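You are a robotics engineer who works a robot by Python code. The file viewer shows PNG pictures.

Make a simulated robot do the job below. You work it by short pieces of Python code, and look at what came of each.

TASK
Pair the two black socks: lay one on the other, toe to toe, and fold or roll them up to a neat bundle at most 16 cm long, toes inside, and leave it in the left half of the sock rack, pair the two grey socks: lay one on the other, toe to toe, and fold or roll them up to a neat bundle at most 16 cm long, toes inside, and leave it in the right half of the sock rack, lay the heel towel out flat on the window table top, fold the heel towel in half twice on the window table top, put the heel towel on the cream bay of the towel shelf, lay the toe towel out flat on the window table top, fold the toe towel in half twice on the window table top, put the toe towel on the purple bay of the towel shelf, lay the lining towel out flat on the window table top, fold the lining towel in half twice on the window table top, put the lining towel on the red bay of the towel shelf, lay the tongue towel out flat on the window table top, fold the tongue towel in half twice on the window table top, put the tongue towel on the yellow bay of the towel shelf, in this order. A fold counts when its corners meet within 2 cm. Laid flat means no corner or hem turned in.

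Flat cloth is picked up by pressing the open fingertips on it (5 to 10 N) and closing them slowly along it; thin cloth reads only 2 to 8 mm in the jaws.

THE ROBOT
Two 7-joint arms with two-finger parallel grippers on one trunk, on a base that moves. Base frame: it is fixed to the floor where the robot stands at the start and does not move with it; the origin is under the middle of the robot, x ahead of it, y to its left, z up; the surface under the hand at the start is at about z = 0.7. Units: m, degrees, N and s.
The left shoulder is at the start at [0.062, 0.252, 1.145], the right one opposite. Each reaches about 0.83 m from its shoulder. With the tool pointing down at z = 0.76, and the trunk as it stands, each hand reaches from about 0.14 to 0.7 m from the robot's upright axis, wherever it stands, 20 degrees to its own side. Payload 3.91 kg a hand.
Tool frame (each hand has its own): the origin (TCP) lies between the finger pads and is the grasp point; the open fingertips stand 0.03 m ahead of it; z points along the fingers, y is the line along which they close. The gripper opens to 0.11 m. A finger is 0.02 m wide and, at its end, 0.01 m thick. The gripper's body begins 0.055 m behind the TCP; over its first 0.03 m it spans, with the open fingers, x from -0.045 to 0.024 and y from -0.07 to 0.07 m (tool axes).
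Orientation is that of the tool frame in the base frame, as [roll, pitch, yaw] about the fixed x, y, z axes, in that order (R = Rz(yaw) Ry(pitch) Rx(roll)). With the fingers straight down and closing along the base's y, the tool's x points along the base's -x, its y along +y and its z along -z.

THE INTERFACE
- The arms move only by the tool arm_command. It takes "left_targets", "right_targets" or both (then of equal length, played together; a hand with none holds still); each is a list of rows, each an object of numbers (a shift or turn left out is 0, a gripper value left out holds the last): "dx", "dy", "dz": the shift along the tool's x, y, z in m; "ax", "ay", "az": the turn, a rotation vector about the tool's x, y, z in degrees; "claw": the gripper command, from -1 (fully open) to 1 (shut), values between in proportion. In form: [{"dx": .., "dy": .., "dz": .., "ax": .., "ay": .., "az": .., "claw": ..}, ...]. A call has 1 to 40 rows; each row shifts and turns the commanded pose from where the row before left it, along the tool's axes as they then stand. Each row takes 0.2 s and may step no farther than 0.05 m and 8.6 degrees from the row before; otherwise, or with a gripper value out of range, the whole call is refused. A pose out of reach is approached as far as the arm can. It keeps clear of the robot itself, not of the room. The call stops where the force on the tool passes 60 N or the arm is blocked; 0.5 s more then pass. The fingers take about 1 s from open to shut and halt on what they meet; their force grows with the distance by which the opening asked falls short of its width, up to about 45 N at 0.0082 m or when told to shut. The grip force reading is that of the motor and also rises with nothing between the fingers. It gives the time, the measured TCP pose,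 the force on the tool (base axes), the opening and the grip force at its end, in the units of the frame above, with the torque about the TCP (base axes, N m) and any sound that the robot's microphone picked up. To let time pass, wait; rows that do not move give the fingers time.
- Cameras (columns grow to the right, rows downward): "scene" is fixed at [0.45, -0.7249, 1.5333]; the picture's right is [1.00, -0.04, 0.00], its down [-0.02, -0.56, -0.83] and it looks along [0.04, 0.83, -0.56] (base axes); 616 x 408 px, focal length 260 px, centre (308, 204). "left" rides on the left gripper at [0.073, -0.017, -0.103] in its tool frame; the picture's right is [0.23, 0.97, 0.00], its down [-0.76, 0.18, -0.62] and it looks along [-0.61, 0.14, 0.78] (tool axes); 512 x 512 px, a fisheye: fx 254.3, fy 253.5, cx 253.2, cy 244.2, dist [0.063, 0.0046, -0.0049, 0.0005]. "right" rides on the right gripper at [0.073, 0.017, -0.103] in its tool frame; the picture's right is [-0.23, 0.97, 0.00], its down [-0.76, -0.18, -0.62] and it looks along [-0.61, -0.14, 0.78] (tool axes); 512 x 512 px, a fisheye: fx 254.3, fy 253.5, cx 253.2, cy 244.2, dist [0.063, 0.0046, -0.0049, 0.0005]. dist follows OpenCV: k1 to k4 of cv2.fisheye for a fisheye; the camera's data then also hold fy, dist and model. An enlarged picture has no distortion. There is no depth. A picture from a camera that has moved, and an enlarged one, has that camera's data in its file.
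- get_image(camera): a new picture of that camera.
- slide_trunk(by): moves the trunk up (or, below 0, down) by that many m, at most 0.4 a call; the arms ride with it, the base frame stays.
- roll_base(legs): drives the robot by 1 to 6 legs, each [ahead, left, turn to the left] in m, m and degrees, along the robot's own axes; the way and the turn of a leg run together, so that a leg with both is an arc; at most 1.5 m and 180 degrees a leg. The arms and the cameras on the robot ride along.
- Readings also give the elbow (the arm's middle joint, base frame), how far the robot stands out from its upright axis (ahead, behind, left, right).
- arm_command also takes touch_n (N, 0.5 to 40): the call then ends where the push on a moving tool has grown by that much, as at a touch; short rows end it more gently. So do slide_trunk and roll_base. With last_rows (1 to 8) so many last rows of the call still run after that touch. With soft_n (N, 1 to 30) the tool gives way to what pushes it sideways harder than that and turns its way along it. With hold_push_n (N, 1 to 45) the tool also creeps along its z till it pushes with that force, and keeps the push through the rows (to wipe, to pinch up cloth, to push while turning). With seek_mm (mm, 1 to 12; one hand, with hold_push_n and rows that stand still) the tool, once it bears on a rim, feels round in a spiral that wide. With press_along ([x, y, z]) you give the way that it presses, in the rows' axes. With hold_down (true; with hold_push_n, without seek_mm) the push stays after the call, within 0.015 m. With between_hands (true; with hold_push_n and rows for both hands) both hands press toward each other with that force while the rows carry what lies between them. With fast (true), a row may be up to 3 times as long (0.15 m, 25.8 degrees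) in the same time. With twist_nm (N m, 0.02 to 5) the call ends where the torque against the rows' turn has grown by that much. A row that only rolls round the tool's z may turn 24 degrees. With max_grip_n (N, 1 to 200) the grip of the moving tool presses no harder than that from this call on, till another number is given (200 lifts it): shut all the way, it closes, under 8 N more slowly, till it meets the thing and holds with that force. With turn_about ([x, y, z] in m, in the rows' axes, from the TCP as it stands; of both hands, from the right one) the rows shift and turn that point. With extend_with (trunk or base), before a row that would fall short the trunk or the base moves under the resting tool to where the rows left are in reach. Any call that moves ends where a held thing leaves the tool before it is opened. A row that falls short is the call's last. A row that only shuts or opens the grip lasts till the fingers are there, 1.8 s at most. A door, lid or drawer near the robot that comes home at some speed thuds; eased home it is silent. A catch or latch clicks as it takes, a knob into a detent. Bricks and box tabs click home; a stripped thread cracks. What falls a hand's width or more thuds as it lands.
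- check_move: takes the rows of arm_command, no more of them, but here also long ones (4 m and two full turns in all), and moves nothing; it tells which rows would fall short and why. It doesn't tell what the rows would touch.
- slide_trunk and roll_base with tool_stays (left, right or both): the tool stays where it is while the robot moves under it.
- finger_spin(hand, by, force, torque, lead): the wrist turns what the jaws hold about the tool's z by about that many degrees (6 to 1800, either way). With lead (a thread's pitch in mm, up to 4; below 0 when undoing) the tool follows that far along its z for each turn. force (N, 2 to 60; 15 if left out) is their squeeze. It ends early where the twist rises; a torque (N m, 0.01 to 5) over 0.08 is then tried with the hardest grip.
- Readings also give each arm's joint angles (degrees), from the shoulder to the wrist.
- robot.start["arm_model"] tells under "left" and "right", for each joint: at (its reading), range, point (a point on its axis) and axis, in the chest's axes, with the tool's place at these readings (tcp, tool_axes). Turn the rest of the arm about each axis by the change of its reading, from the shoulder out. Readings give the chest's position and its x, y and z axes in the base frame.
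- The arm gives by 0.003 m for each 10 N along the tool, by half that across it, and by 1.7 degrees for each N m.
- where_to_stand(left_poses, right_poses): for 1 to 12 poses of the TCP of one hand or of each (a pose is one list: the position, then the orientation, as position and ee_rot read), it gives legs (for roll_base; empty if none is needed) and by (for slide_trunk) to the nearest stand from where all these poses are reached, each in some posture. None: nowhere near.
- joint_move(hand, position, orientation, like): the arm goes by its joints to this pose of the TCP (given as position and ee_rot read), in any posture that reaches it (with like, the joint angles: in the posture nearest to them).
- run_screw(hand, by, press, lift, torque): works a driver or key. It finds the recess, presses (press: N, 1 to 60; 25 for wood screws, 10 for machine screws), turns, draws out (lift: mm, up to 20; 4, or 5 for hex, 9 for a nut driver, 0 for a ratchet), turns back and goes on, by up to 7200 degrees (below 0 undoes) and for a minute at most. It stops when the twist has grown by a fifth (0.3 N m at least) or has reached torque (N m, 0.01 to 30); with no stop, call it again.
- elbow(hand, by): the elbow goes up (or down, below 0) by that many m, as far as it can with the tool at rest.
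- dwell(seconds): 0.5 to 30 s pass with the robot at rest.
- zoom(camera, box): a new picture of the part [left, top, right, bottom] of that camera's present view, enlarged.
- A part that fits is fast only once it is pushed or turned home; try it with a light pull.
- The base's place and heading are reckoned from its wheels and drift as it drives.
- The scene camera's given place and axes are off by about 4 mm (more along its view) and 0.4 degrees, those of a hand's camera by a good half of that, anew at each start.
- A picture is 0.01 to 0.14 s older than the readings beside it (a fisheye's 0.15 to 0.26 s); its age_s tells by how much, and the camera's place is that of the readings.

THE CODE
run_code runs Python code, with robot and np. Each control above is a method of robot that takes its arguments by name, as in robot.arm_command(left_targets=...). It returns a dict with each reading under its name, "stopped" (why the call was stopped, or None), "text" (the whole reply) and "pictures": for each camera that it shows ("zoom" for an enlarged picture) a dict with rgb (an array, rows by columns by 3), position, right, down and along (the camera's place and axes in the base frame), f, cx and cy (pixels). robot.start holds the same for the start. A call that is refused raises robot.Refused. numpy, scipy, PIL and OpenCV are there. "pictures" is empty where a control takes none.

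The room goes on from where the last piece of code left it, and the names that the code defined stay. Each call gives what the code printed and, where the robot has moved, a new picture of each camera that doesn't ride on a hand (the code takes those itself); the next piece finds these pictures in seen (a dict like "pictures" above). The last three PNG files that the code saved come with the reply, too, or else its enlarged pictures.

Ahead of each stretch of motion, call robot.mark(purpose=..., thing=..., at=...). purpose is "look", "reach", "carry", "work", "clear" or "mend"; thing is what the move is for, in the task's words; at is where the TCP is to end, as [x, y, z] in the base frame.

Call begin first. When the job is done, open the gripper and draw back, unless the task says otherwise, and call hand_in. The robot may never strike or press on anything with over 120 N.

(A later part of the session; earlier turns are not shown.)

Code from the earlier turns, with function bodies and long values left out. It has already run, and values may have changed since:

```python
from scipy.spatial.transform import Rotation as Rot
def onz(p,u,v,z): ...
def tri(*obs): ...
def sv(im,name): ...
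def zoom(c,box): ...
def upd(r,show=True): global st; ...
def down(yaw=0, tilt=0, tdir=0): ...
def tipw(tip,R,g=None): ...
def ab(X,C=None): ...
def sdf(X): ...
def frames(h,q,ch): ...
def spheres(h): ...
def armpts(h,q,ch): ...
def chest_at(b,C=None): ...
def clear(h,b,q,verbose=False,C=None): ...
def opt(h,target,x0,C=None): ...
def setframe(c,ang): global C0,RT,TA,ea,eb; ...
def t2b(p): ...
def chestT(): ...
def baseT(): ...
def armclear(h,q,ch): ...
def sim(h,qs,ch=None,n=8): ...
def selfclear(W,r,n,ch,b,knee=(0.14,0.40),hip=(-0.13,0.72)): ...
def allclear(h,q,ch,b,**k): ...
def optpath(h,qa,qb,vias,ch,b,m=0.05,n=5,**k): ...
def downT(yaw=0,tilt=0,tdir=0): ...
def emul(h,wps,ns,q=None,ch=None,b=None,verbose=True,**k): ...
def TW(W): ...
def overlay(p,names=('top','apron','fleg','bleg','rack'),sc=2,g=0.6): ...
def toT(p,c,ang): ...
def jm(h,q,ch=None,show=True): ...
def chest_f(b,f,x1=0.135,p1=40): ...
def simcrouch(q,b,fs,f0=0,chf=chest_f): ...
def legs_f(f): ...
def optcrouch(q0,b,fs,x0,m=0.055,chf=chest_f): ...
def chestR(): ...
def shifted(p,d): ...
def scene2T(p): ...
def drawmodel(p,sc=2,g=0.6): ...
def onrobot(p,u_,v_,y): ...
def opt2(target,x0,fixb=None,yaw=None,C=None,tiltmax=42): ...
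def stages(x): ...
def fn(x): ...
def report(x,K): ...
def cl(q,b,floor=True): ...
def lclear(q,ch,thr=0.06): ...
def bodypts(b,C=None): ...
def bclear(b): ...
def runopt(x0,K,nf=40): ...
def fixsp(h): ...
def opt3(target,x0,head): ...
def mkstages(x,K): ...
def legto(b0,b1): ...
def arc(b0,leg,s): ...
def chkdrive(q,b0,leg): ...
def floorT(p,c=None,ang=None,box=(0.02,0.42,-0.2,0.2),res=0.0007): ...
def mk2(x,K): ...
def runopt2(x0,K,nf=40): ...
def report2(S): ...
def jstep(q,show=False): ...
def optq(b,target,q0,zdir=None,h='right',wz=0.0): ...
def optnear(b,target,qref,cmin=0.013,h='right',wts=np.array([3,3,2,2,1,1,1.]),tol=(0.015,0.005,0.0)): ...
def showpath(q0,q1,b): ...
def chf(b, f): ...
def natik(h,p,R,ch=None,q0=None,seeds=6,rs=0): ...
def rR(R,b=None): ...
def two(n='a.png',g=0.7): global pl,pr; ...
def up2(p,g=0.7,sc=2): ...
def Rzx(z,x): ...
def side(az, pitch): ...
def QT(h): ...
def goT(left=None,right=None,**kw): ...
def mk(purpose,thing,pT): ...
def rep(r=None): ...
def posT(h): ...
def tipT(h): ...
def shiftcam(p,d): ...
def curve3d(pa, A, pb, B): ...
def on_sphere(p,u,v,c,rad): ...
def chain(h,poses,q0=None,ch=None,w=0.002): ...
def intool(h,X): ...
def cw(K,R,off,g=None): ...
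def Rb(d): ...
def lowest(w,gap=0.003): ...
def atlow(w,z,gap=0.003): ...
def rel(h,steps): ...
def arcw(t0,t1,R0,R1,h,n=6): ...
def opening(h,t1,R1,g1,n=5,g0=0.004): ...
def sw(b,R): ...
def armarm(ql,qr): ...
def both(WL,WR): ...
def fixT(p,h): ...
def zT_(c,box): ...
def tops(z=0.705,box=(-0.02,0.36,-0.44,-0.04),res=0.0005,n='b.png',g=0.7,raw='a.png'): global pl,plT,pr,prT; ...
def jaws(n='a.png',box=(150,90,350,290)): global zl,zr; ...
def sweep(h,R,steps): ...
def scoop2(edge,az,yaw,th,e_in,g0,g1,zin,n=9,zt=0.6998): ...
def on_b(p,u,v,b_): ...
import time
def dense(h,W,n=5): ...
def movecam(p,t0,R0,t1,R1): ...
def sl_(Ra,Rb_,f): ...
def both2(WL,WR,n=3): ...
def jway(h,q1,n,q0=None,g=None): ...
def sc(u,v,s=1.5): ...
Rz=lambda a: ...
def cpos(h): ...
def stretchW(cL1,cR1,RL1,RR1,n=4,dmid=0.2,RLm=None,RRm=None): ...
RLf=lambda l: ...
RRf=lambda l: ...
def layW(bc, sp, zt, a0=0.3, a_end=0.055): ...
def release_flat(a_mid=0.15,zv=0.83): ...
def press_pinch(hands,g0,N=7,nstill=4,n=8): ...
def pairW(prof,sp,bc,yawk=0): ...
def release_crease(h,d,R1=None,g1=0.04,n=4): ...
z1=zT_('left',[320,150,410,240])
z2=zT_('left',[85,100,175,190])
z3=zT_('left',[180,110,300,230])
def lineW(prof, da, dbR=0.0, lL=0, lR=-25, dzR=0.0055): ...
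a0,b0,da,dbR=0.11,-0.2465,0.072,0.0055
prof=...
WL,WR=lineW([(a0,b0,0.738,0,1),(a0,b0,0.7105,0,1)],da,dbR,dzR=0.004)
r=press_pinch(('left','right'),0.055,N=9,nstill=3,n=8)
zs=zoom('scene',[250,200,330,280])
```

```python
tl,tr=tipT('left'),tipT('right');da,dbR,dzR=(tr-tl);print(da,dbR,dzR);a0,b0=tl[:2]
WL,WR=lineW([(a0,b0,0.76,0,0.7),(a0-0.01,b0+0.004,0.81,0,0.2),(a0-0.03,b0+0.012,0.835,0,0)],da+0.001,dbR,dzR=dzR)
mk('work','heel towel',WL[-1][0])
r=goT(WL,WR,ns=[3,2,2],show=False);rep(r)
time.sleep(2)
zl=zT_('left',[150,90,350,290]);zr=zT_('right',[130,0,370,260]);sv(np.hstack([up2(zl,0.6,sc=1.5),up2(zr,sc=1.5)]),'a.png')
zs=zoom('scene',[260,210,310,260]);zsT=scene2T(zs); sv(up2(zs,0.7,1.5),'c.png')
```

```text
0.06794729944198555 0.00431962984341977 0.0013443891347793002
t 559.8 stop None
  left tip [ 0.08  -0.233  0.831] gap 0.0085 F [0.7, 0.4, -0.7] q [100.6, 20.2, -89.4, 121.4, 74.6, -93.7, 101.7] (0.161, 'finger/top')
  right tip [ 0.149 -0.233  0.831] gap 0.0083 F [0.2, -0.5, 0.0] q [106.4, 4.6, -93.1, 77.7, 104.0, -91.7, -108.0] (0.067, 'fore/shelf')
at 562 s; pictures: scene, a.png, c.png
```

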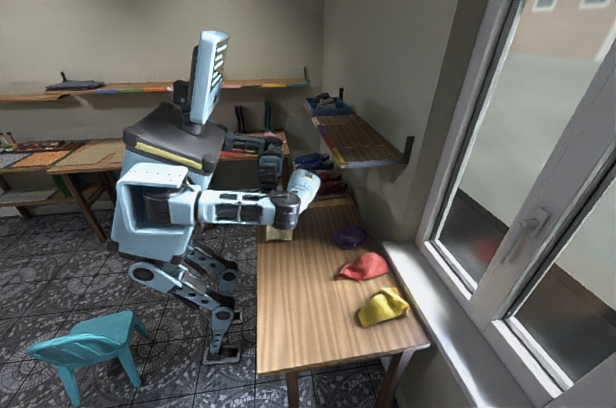

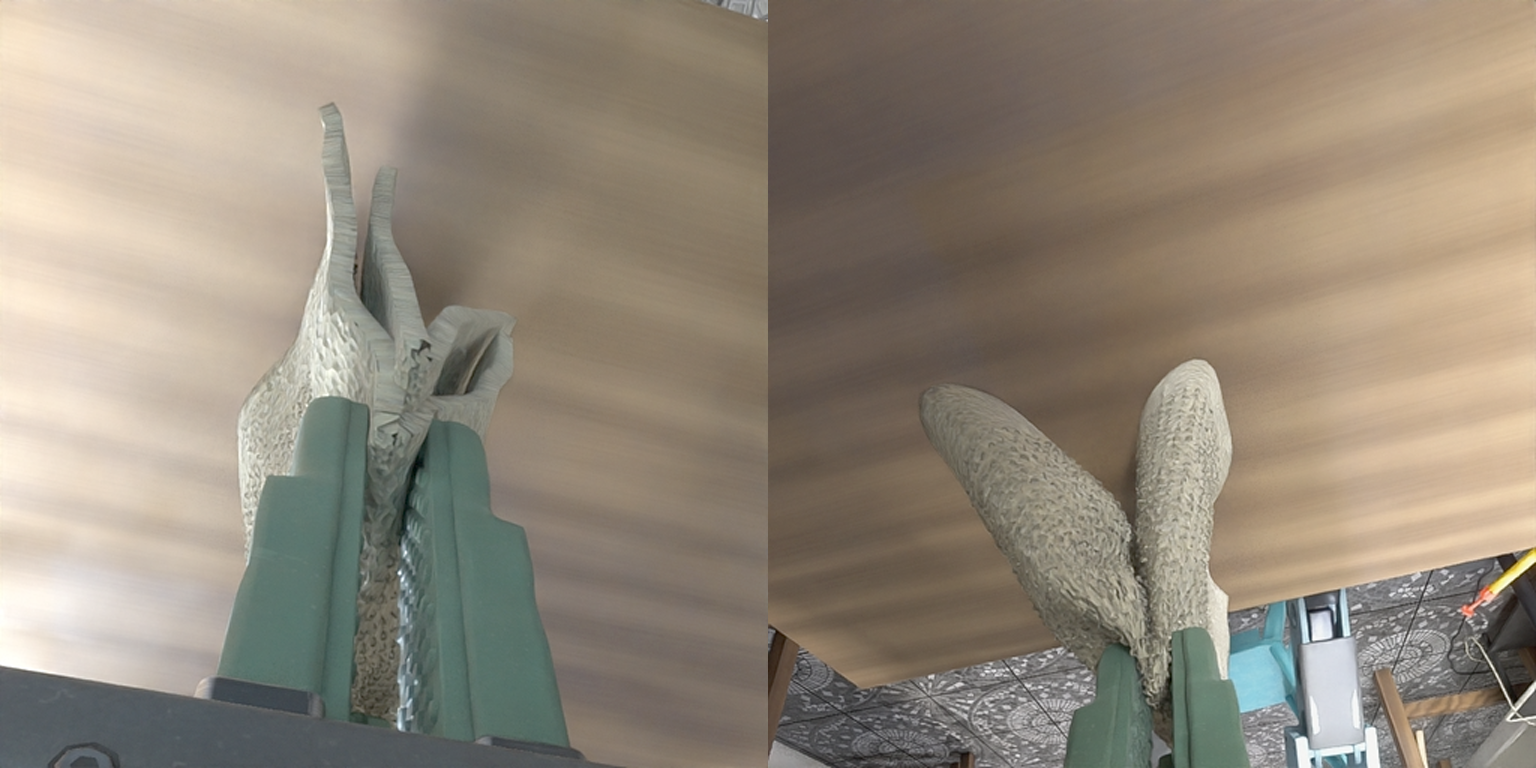

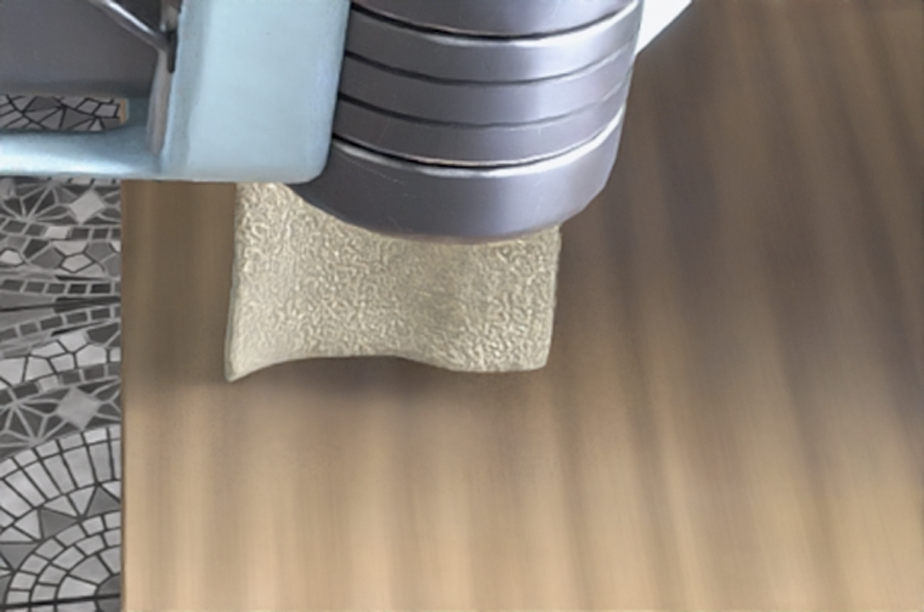

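```python
for nm,z_,uv in(('P out',zl,(330,105)),('P in',zl,(387,168)),('Q',zl,(512,320)),('Q2',zl,(445,310))):
    print(nm,[onz(z_,uv[0]/1.5,uv[1]/1.5,zz).round(3) for zz in(0.715,0.73)])
print(tri((zl,330/1.5,105/1.5),(zsT,236/1.5,376/1.5)))
for nm,uv in(('Qcrease',(935-768,390)),('Pcrease',(1200-768,362))):
    print(nm,[onz(zr,uv[0]/1.5,uv[1]/1.5,zz).round(3) for zz in(0.715,0.73,0.745)])
print(tri((zr,(1200-768)/1.5,362/1.5),(zsT,548/1.5,362/1.5)))
z1=zT_('left',[215,130,305,220]);sv(up2(z1,0.7,sc=1.5),'a.png')
```

```text
P out [array([ 0.044, -0.256,  0.715]), array([ 0.041, -0.256,  0.73 ])]
P in [array([ 0.055, -0.239,  0.715]), array([ 0.052, -0.239,  0.73 ])]
Q [array([ 0.086, -0.193,  0.715]), array([ 0.082, -0.196,  0.73 ])]
Q2 [array([ 0.088, -0.213,  0.715]), array([ 0.083, -0.215,  0.73 ])]
(array([ 0.0429, -0.2565,  0.7158]), [0.0005, 0.0005])
Qcrease [array([ 0.178, -0.165,  0.715]), array([ 0.185, -0.171,  0.73 ]), array([ 0.192, -0.177,  0.745])]
Pcrease [array([ 0.162, -0.26 ,  0.715]), array([ 0.17 , -0.259,  0.73 ]), array([ 0.178, -0.259,  0.745])]
(array([ 0.1602, -0.2607,  0.71  ]), [0.0006, 0.0006])
at 562 s; pictures: a.png
```

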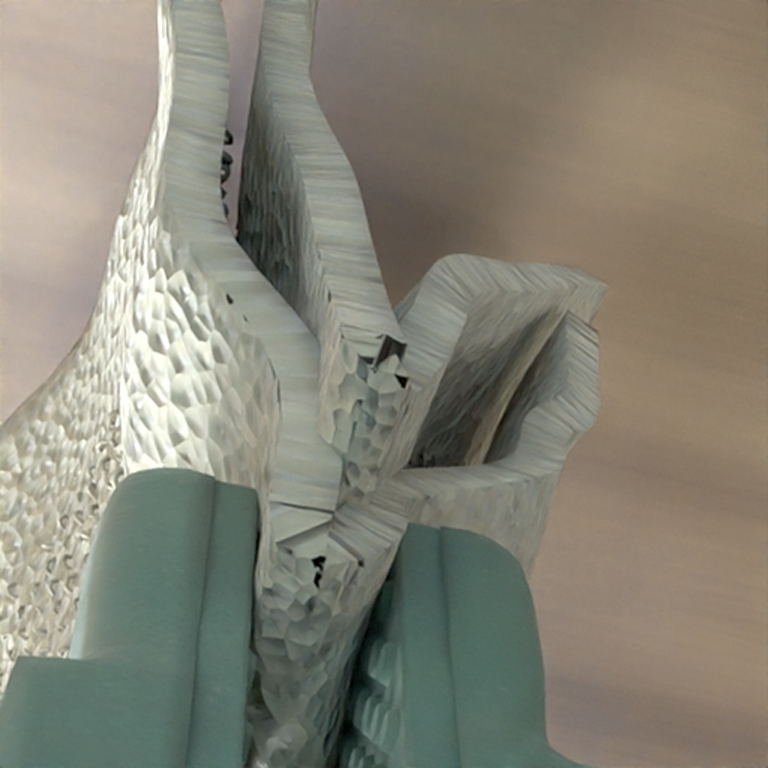

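```python
tl,tr=tipT('left'),tipT('right');da,dbR,dzR=(tr-tl);a0,b0=tl[:2]
WL,WR=lineW([(a0,b0+0.008,0.819,0,1),(a0,b0+0.028,0.808,0,1),(a0,b0+0.034,0.795,0,1),(a0,b0+0.030,0.775,0,1)],da,dbR,dzR=dzR)
mk('mend','heel towel',WL[-1][0])
r=goT(WL,WR,ns=[1,2,1,2],show=False);rep(r)
two('a.png')
zs=zoom('scene',[255,205,315,265]);zsT=scene2T(zs); sv(up2(zs,0.7,1.5),'c.png')
```

```text
t 563.2 stop None
  left tip [ 0.08  -0.203  0.775] gap 0.0084 F [0.2, 0.3, -0.4] q [96.4, 25.8, -95.2, 122.2, 66.0, -88.3, 98.5] (0.105, 'finger/top')
  right tip [ 0.149 -0.205  0.775] gap 0.0083 F [-0.7, -0.1, 0.1] q [101.9, -1.6, -96.4, 68.1, 101.2, -88.0, -112.0] (0.099, 'fore/shelf')
at 563 s; pictures: scene, a.png, c.png
```

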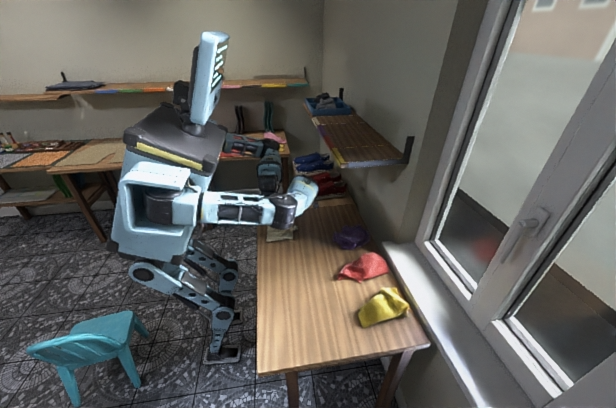

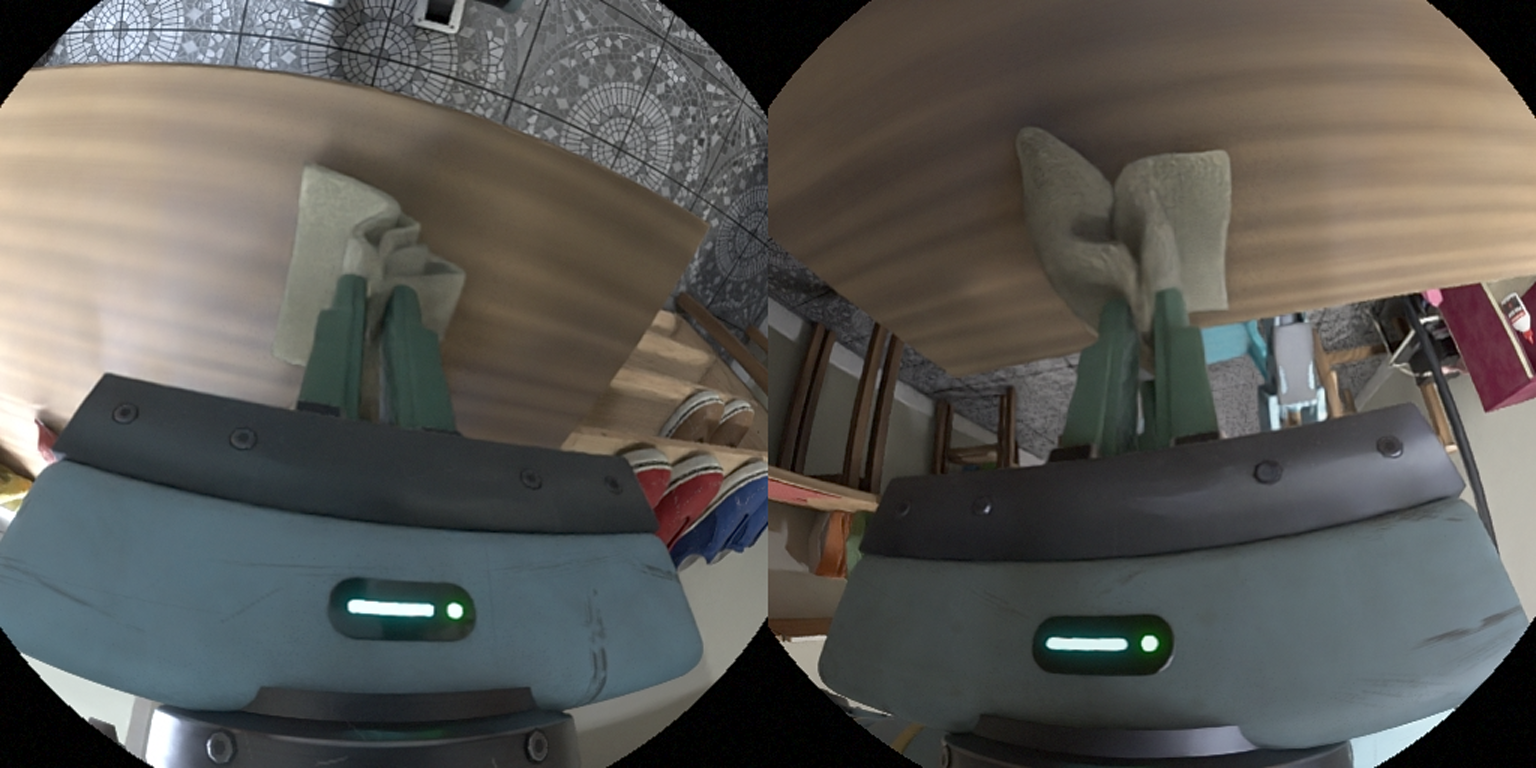

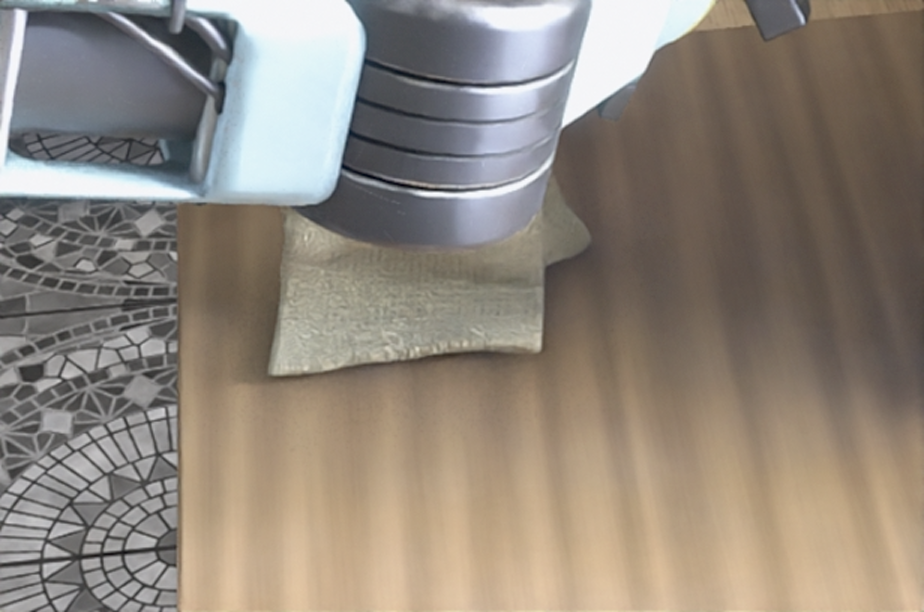

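```python
zl=zT_('left',[170,90,330,250]);zr=zT_('right',[150,70,320,240]);sv(np.hstack([up2(zl,0.6,sc=1.5),up2(zr,sc=1.5)]),'a.png')
```

```text
at 563 s; pictures: a.png
```

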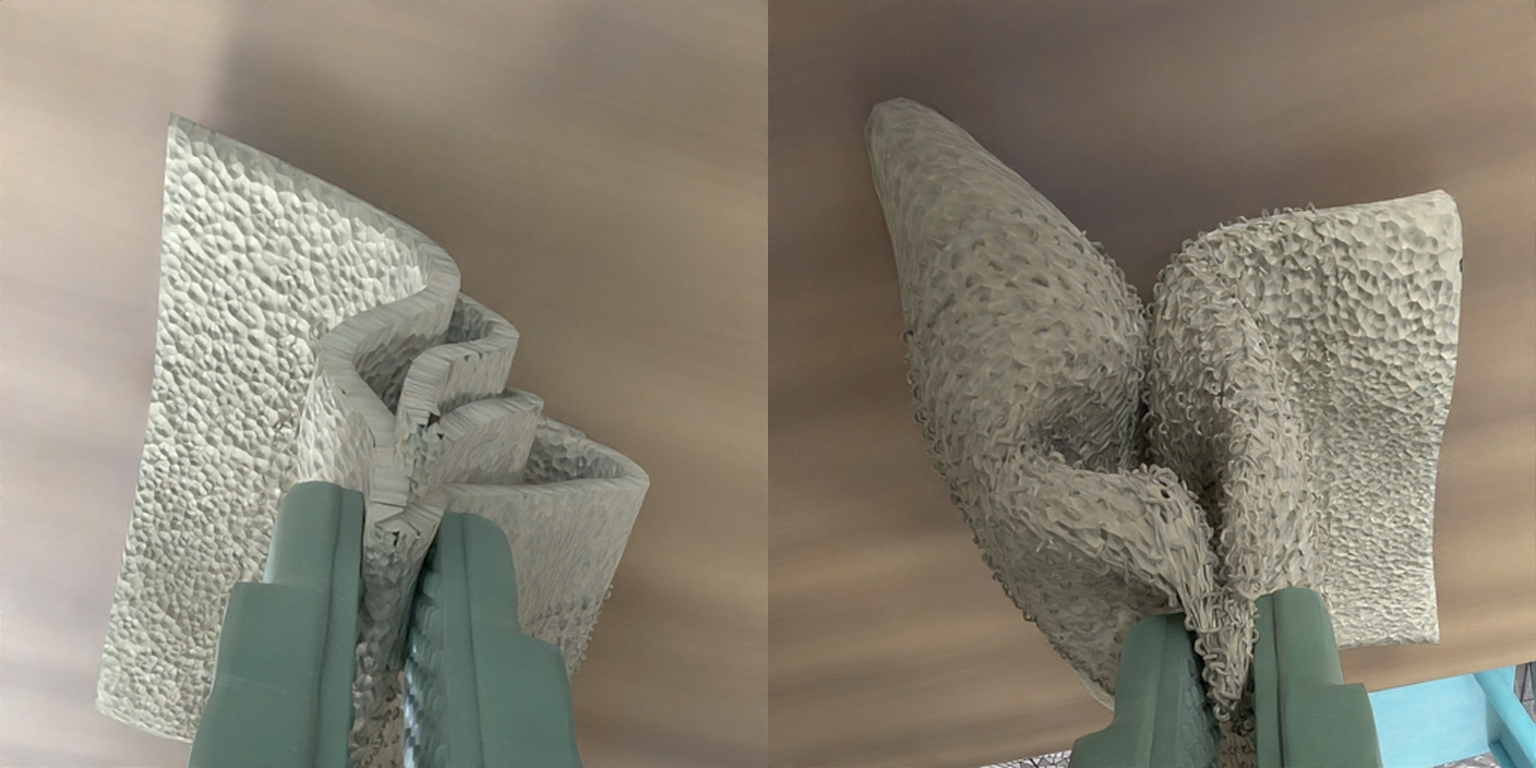

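```python
tl,tr=tipT('left'),tipT('right');da,dbR,dzR=(tr-tl);a0,b0=tl[:2]
WL,WR=lineW([(a0,b0+0.03,0.755,-4,1),(a0,b0+0.052,0.735,-8,1)],da,dbR,dzR=dzR)
def relW(w,d,g1=0.04,n=3,g0=0.008,up=0.045):
    t=w[0]+w[1].apply([0,0,0.03]);d=np.array(d,float)
    return [tipw(t+(d*0.018+[0,0,0.008])*(i+1)/n,w[1],g0+(g1-g0)*(i+1)/n) for i in range(n)]+[tipw(t+d*0.02+[0,0,up],w[1])]
WL+=relW(WL[-1],(0,1,0));WR+=relW(WR[-1],(0,1,0))
WL+=[tipw((0.07,-0.06,0.84),down(-10),0.055)];WR+=[tipw((0.125,-0.245,0.80),down(180,14,90),0.05)]
ns=[2,2,1,1,1,2,5]
both2(WL,WR,1);goT(WL,WR,ns=ns,check=True)
```

```text
0.0 0.0 (0.021, 'body', 'body') [ 94  34 -96 125  62 -82  93] (0.083, 'finger/top') [ 100  -10  -98   56  100  -89 -112] (0.079, 'finger/top')
0.0 0.0 (0.021, 'body', 'body') [ 91  40 -98 126  60 -74  88] (0.061, 'finger/top') [  98  -20 -101   40   99  -92 -117] (0.058, 'finger/top')
0.0 0.0 (0.02, 'body', 'body') [ 92  42 -97 126  60 -74  88] (0.064, 'finger/top') [  98  -22 -101   38  100  -92 -117] (0.06, 'finger/top')
0.0 0.0 (0.021, 'body', 'body') [ 92  43 -97 127  60 -74  87] (0.067, 'finger/top') [  97  -23  -99   36   97  -94 -118] (0.063, 'finger/top')
0.0 0.259 (0.019, 'body', 'body') [ 92  44 -97 128  61 -74  86] (0.069, 'finger/top') [  94  -23  -90   36   88  -96 -117] (0.066, 'finger/top')
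0.0 0.0 (0.022, 'body', 'body') [ 96  45 -95 131  66 -77  87] (0.106, 'finger/top') [  97  -22  -88   40   90 -100 -114] (0.101, 'fore/shelf')
0.0 0.0 (0.072, 'body', 'body') [104  55 -92 140  75 -87  76] (0.169, 'finger/top') [ 89  20 -81 112  65 -84 -93] (0.123, 'finger/top')
[2, 2, 1, 1, 1, 2, 5] right hand would fall short: row 4, 5, 6, 7 (row 4: the arm would meet the robot's body; short by 0.007 m and 1.0 degrees; the last pose is in reach with the trunk moved by 0.1 m; with extend_with the robot looks for a place from which the rows are in reach)
at 563 s; pictures: scene
```

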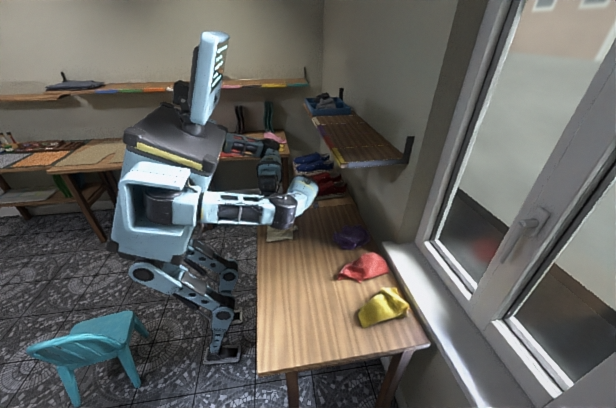

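```python
WLa,_=lineW([(a0,b0+0.004,0.772,0,1),(a0,b0+0.03,0.755,-4,1),(a0,b0+0.052,0.735,-8,1)],da,dbR,dzR=dzR)
WL=WLa+relW(WLa[-1],(0,1,0))+[tipw((0.08,-0.06,0.84),down(-10),0.055)]
RR0=QT('right');Rh=down(180,14,90)
WR=[tipw(tr+[0.003,0,0.003],RR0,0.04),tipw(tr+[0.02,-0.005,0.025],RR0)]
for f in(0.15,0.25,0.35,0.45,0.6,1.0): WR.append(tipw((tr+[0.02,-0.005,0.025])*(1-f)+np.array((0.125,-0.245,0.80))*f+[0.02*np.sin(np.pi*f),-0.02*np.sin(np.pi*f),0],sl_(RR0,Rh,f**2),0.05))
ns=[3,2,2,1,1,1,2,5]
both2(WL,WR,1);goT(WL,WR,ns=ns,check=True)
```

```text
0.0 0.0 (0.024, 'body', 'body') [ 96  26 -96 122  66 -88  97] (0.101, 'finger/top') [ 102   -2  -96   68  101  -88 -112] (0.096, 'fore/shelf')
0.0 0.0 (0.048, 'wrist', 'body') [ 94  34 -96 125  62 -82  93] (0.082, 'finger/top') [ 104   -2  -95   66  103  -91 -114] (0.07, 'fore/shelf')
0.0 0.0 (0.053, 'body', 'finger') [ 91  40 -98 126  60 -74  88] (0.06, 'finger/top') [ 104    1  -95   69  102  -90 -114] (0.069, 'fore/shelf')
0.0 0.0 (0.058, 'body', 'finger') [ 91  42 -97 126  60 -74  88] (0.063, 'finger/top') [ 105    3  -95   72  102  -89 -113] (0.07, 'fore/shelf')
0.0 0.0 (0.06, 'body', 'body') [ 92  43 -97 127  60 -74  87] (0.066, 'finger/top') [ 105    6  -95   75  100  -88 -112] (0.073, 'fore/shelf')
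0.0 0.0 (0.057, 'body', 'body') [ 92  44 -97 128  61 -74  86] (0.069, 'finger/top') [ 105    8  -95   80   99  -85 -110] (0.079, 'fore/shelf')
0.0 0.0 (0.034, 'body', 'body') [ 96  45 -95 131  66 -77  87] (0.106, 'finger/top') [ 105   12  -95   88   95  -81 -107] (0.092, 'fore/shelf')
0.0 0.0 (0.072, 'body', 'body') [105  54 -92 138  76 -87  75] (0.169, 'finger/top') [102  20 -95 112  72 -72 -88] (0.123, 'finger/top')
[3, 2, 2, 1, 1, 1, 2, 5] every row is in reach
at 563 s; pictures: scene
```

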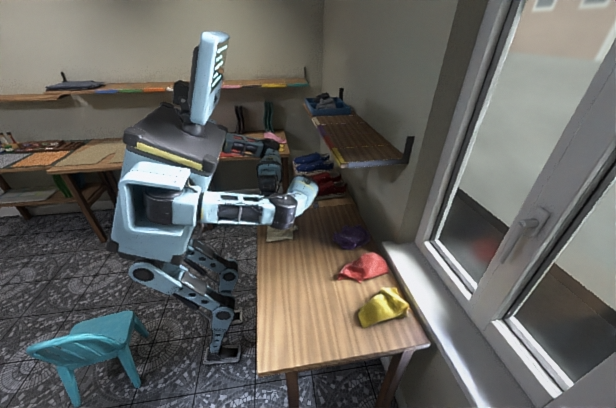

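```python
mk('mend','heel towel',WR[-1][0])
r=goT(WL,WR,ns=ns,show=False);rep(r)
tops(z=0.707,box=(0.0,0.28,-0.36,-0.02),res=0.0005)
zs=zoom('scene',[250,200,330,280]);zsT=scene2T(zs); sv(up2(zs,0.7,1.5),'c.png')
```

```text
t 567.1 stop None
  left tip [ 0.08  -0.059  0.839] gap 0.0552 F [0.1, -1.1, 0.2] q [105.2, 54.6, -92.6, 137.5, 75.9, -86.7, 74.6] (0.169, 'finger/top')
  right tip [ 0.126 -0.244  0.8  ] gap 0.0505 F [0.0, -0.5, 0.3] q [105.8, 19.7, -98.9, 111.6, 74.3, -68.5, -86.8] (0.123, 'finger/top')
at 567 s; pictures: scene, b.png, a.png, c.png
```

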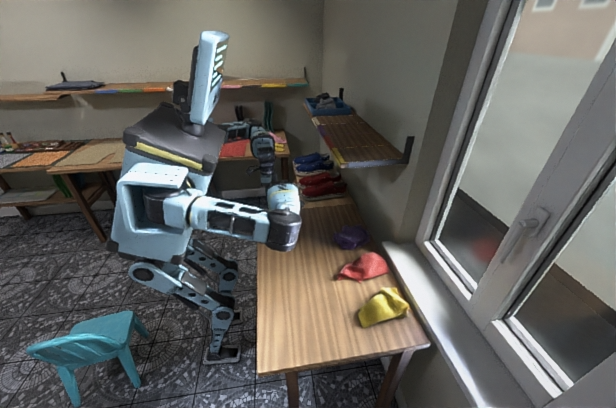

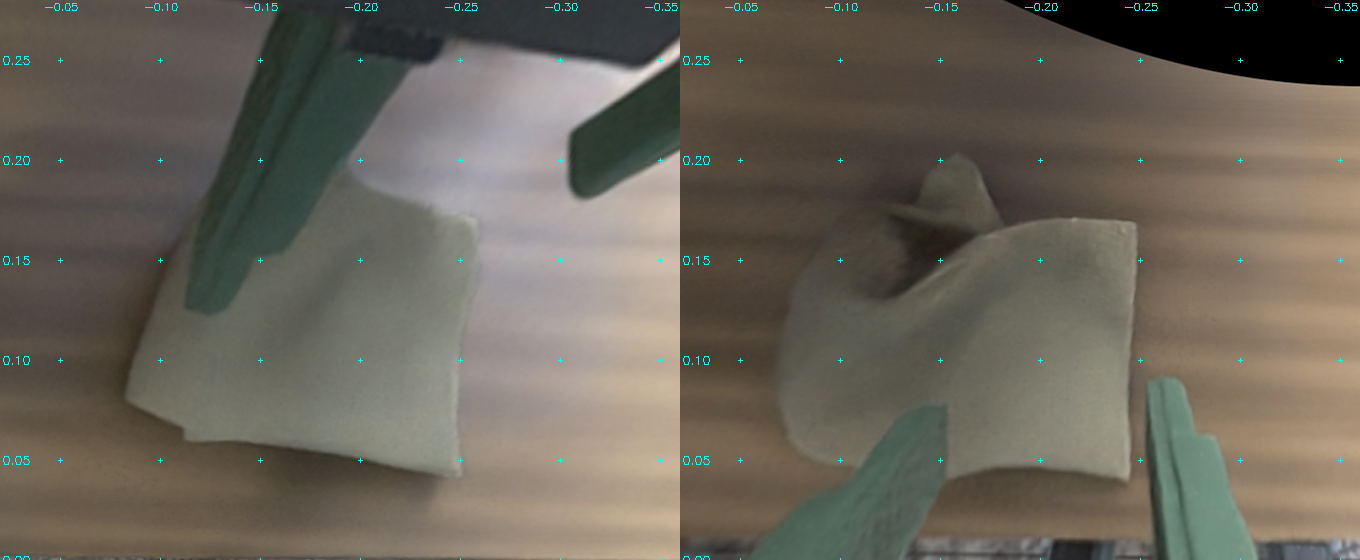

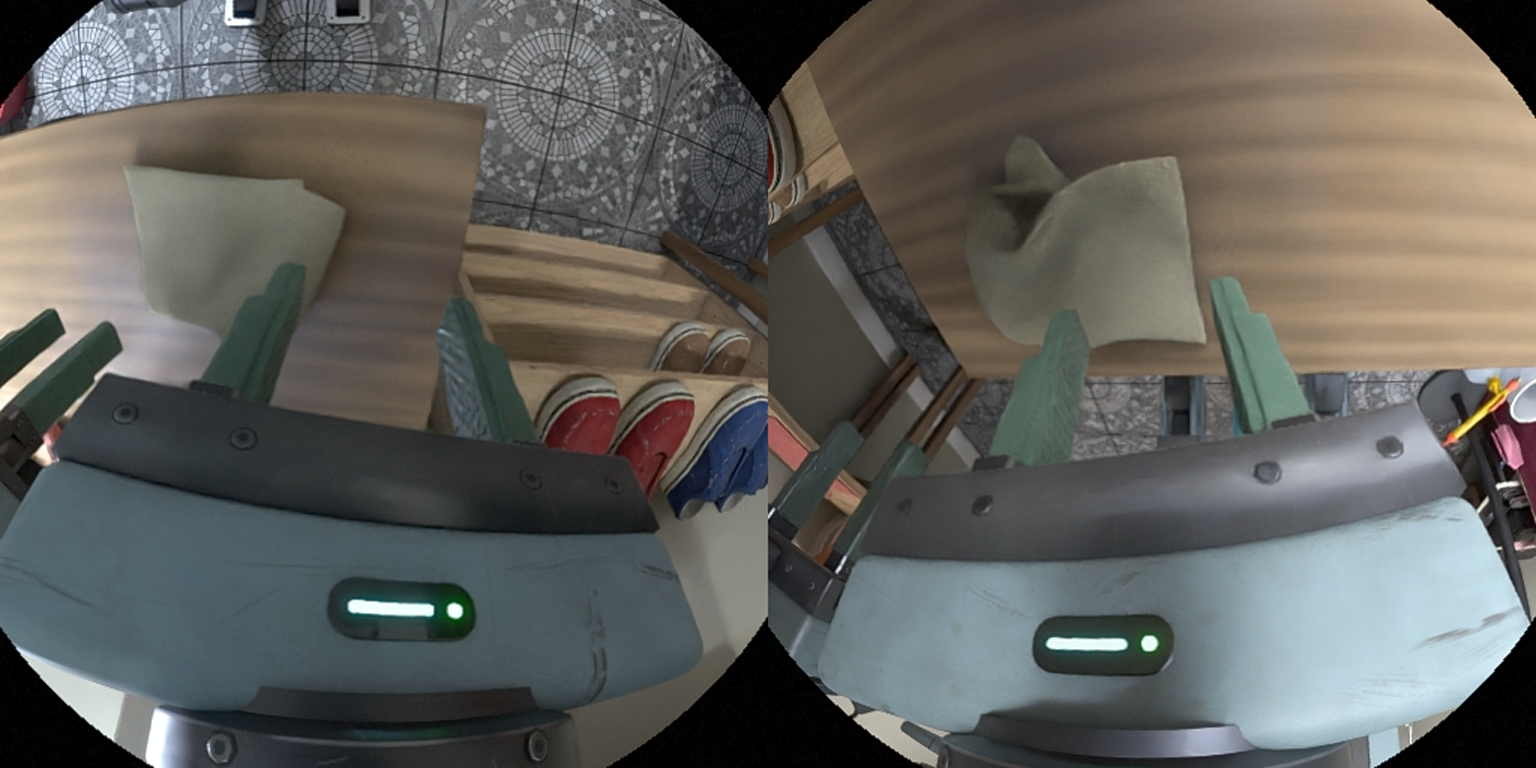

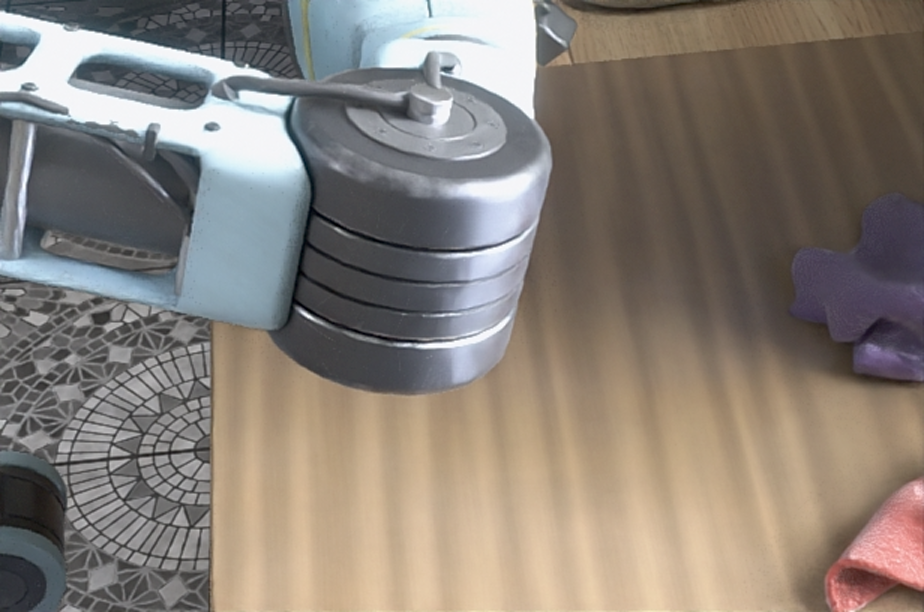

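```python
W=scoop2((0.107,-0.247),90,180,8,0.034,0.048,0.012,0.7065,n=8,zt=0.7003)
pre=(W[0][0]+[0,0,0.022],W[0][1],0.048)
mk('mend','heel towel',W[0][0])
r=goT(None,[pre,W[0]],ns=[3,2],show=False);rep(r)
r=goT(None,W[1:],ns=[1]*8,show=False);rep(r)
r=upd(robot.arm_command(right_targets=[dict(claw=1.0)]),False);rep(r)
zr=zT_('right',[150,90,350,290]);zl=zT_('left',[40,80,240,280]);sv(np.hstack([up2(zl,0.6,sc=1.5),up2(zr,sc=1.5)]),'a.png')
```

```text
t 568.5 stop None
  left tip [ 0.08 -0.06  0.84] gap 0.0552 F [1.1, -0.3, -0.1] q [105.2, 54.5, -92.5, 137.5, 76.0, -86.8, 74.7] (0.169, 'finger/top')
  right tip [ 0.107 -0.234  0.705] gap 0.0483 F [0.4, 0.1, 1.5] q [98.6, 12.3, -107.0, 102.5, 66.2, -66.4, -84.8] (0.031, 'finger/top')
t 570.5 stop None
  left tip [ 0.08 -0.06  0.84] gap 0.0552 F [0.2, -0.2, -0.2] q [105.2, 54.5, -92.5, 137.5, 76.0, -86.8, 74.7] (0.169, 'finger/top')
  right tip [ 0.108 -0.221  0.708] gap 0.0114 F [0.0, -1.5, 1.4] q [98.3, 9.9, -106.5, 100.8, 66.3, -67.2, -84.2] (0.032, 'finger/top')
t 571.7 stop None
  left tip [ 0.08 -0.06  0.84] gap 0.0552 F [-0.8, -0.2, -0.2] q [105.2, 54.5, -92.5, 137.5, 76.0, -86.8, 74.7] (0.169, 'finger/top')
  right tip [ 0.107 -0.218  0.707] gap 0.0045 F [-0.1, 1.2, 2.7] q [98.3, 9.9, -106.4, 100.7, 66.3, -67.1, -84.2] (0.033, 'finger/top')
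at 572 s; pictures: scene, a.png
```

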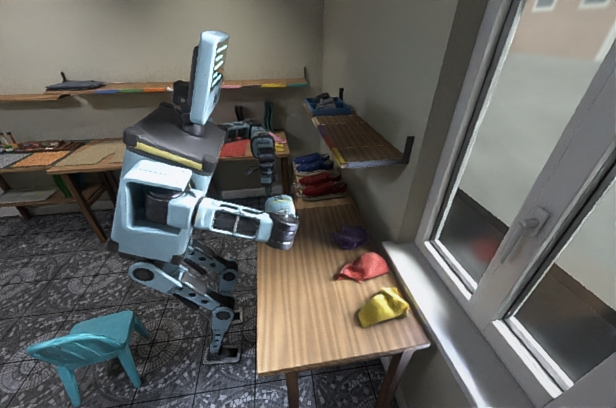

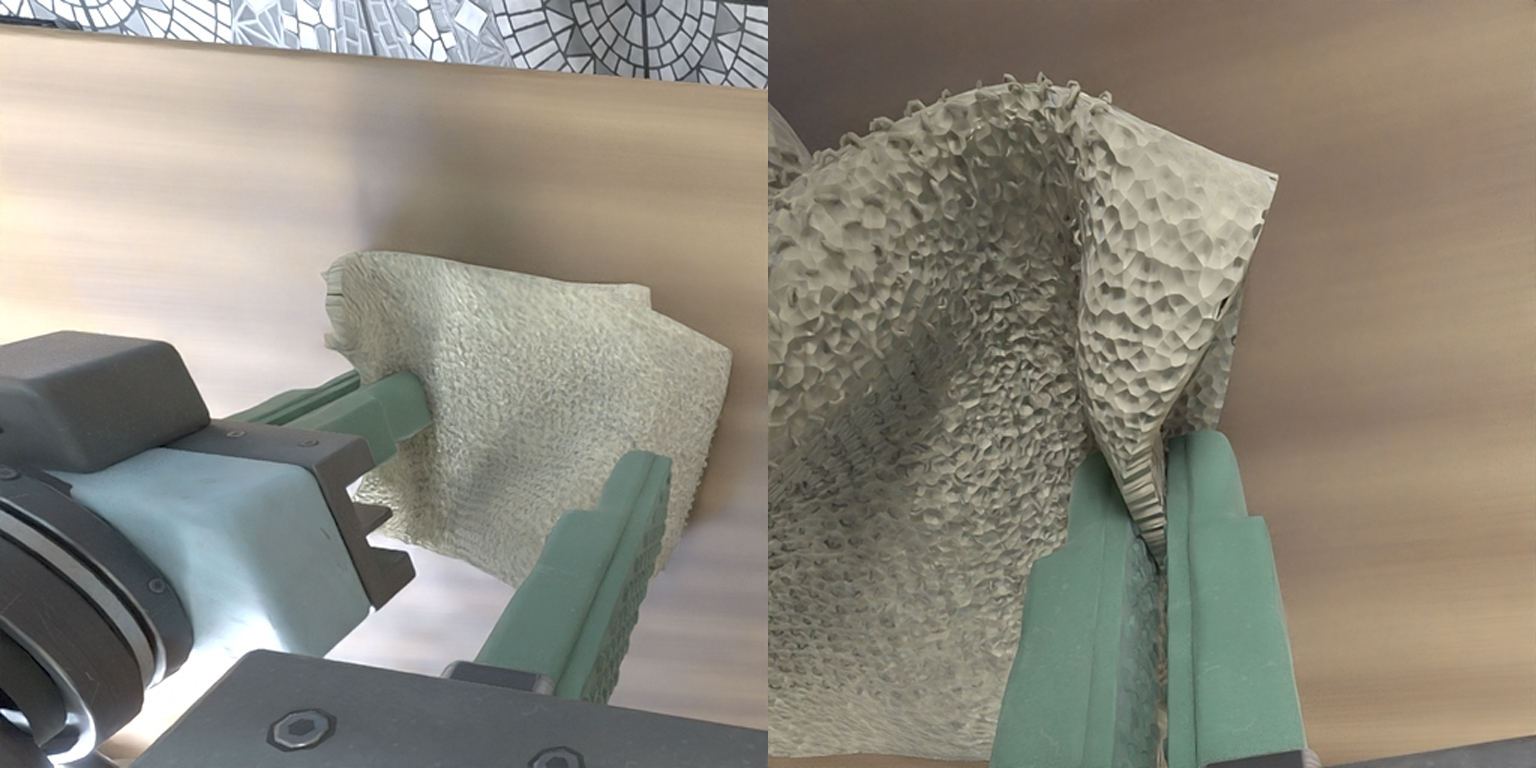

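```python
zr=zT_('right',[220,150,300,230]);zl=zT_('left',[105,130,185,210]);sv(np.hstack([up2(zl,0.7,sc=1.5),up2(zr,0.6,sc=1.5)]),'a.png')
zs=zoom('scene',[255,215,305,260]);zsT=scene2T(zs); sv(up2(zs,0.7,1.5),'c.png')
```

```text
at 572 s; pictures: a.png, c.png
```

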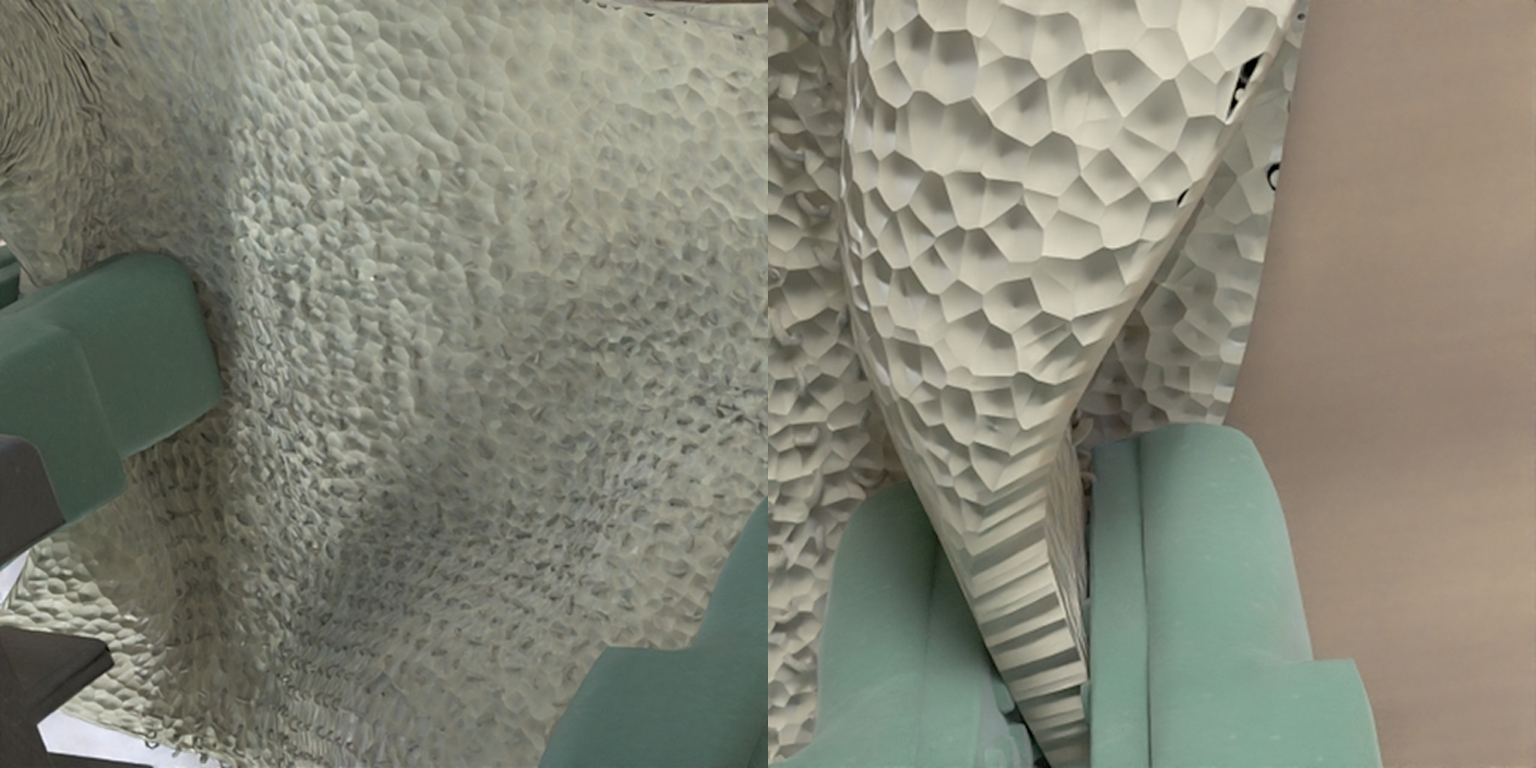

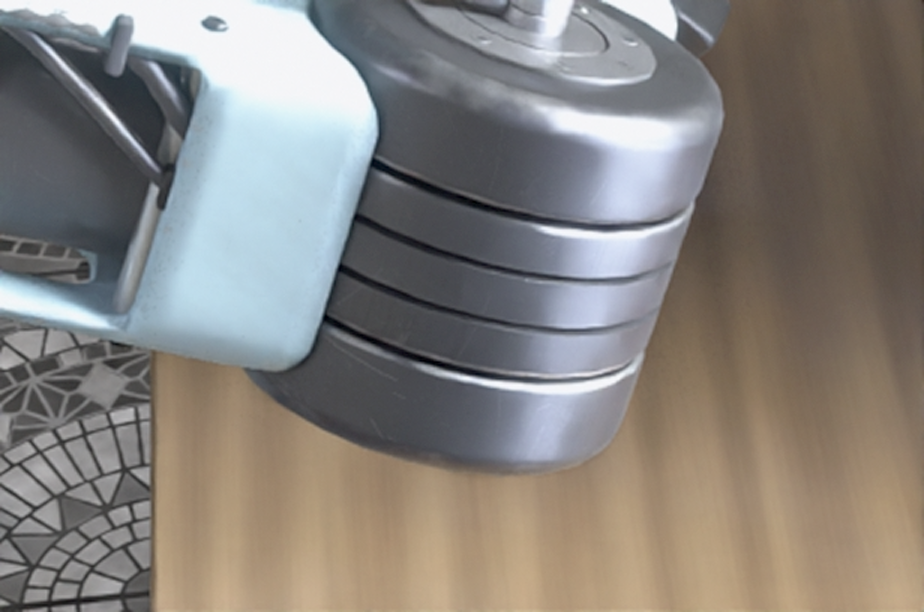

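```python
t=tipT('right')
W=opening('right',t+[0,-0.024,0.002],down(180,4,90),0.055,n=4,g0=0.0045)
W+=[tipw(t+[0,-0.022,0.025],down(180,2,90)),tipw((0.107,-0.212,0.745),down(180))]
mk('mend','heel towel',W[-1][0])
r=goT(None,W,ns=[1,1,1,1,1,2],show=False);rep(r)
tops(z=0.708,box=(0.0,0.28,-0.36,-0.02),res=0.0005)
```

```text
t 573.6 stop None
  left tip [ 0.08  -0.059  0.84 ] gap 0.0552 F [-0.1, 0.5, 0.4] q [105.2, 54.5, -92.5, 137.5, 76.1, -86.9, 74.7] (0.169, 'finger/top')
  right tip [ 0.106 -0.214  0.744] gap 0.0554 F [-0.6, -0.7, -0.3] q [102.5, 4.3, -104.4, 98.9, 72.9, -77.5, -82.6] (0.072, 'finger/top')
at 574 s; pictures: scene, b.png, a.png
```

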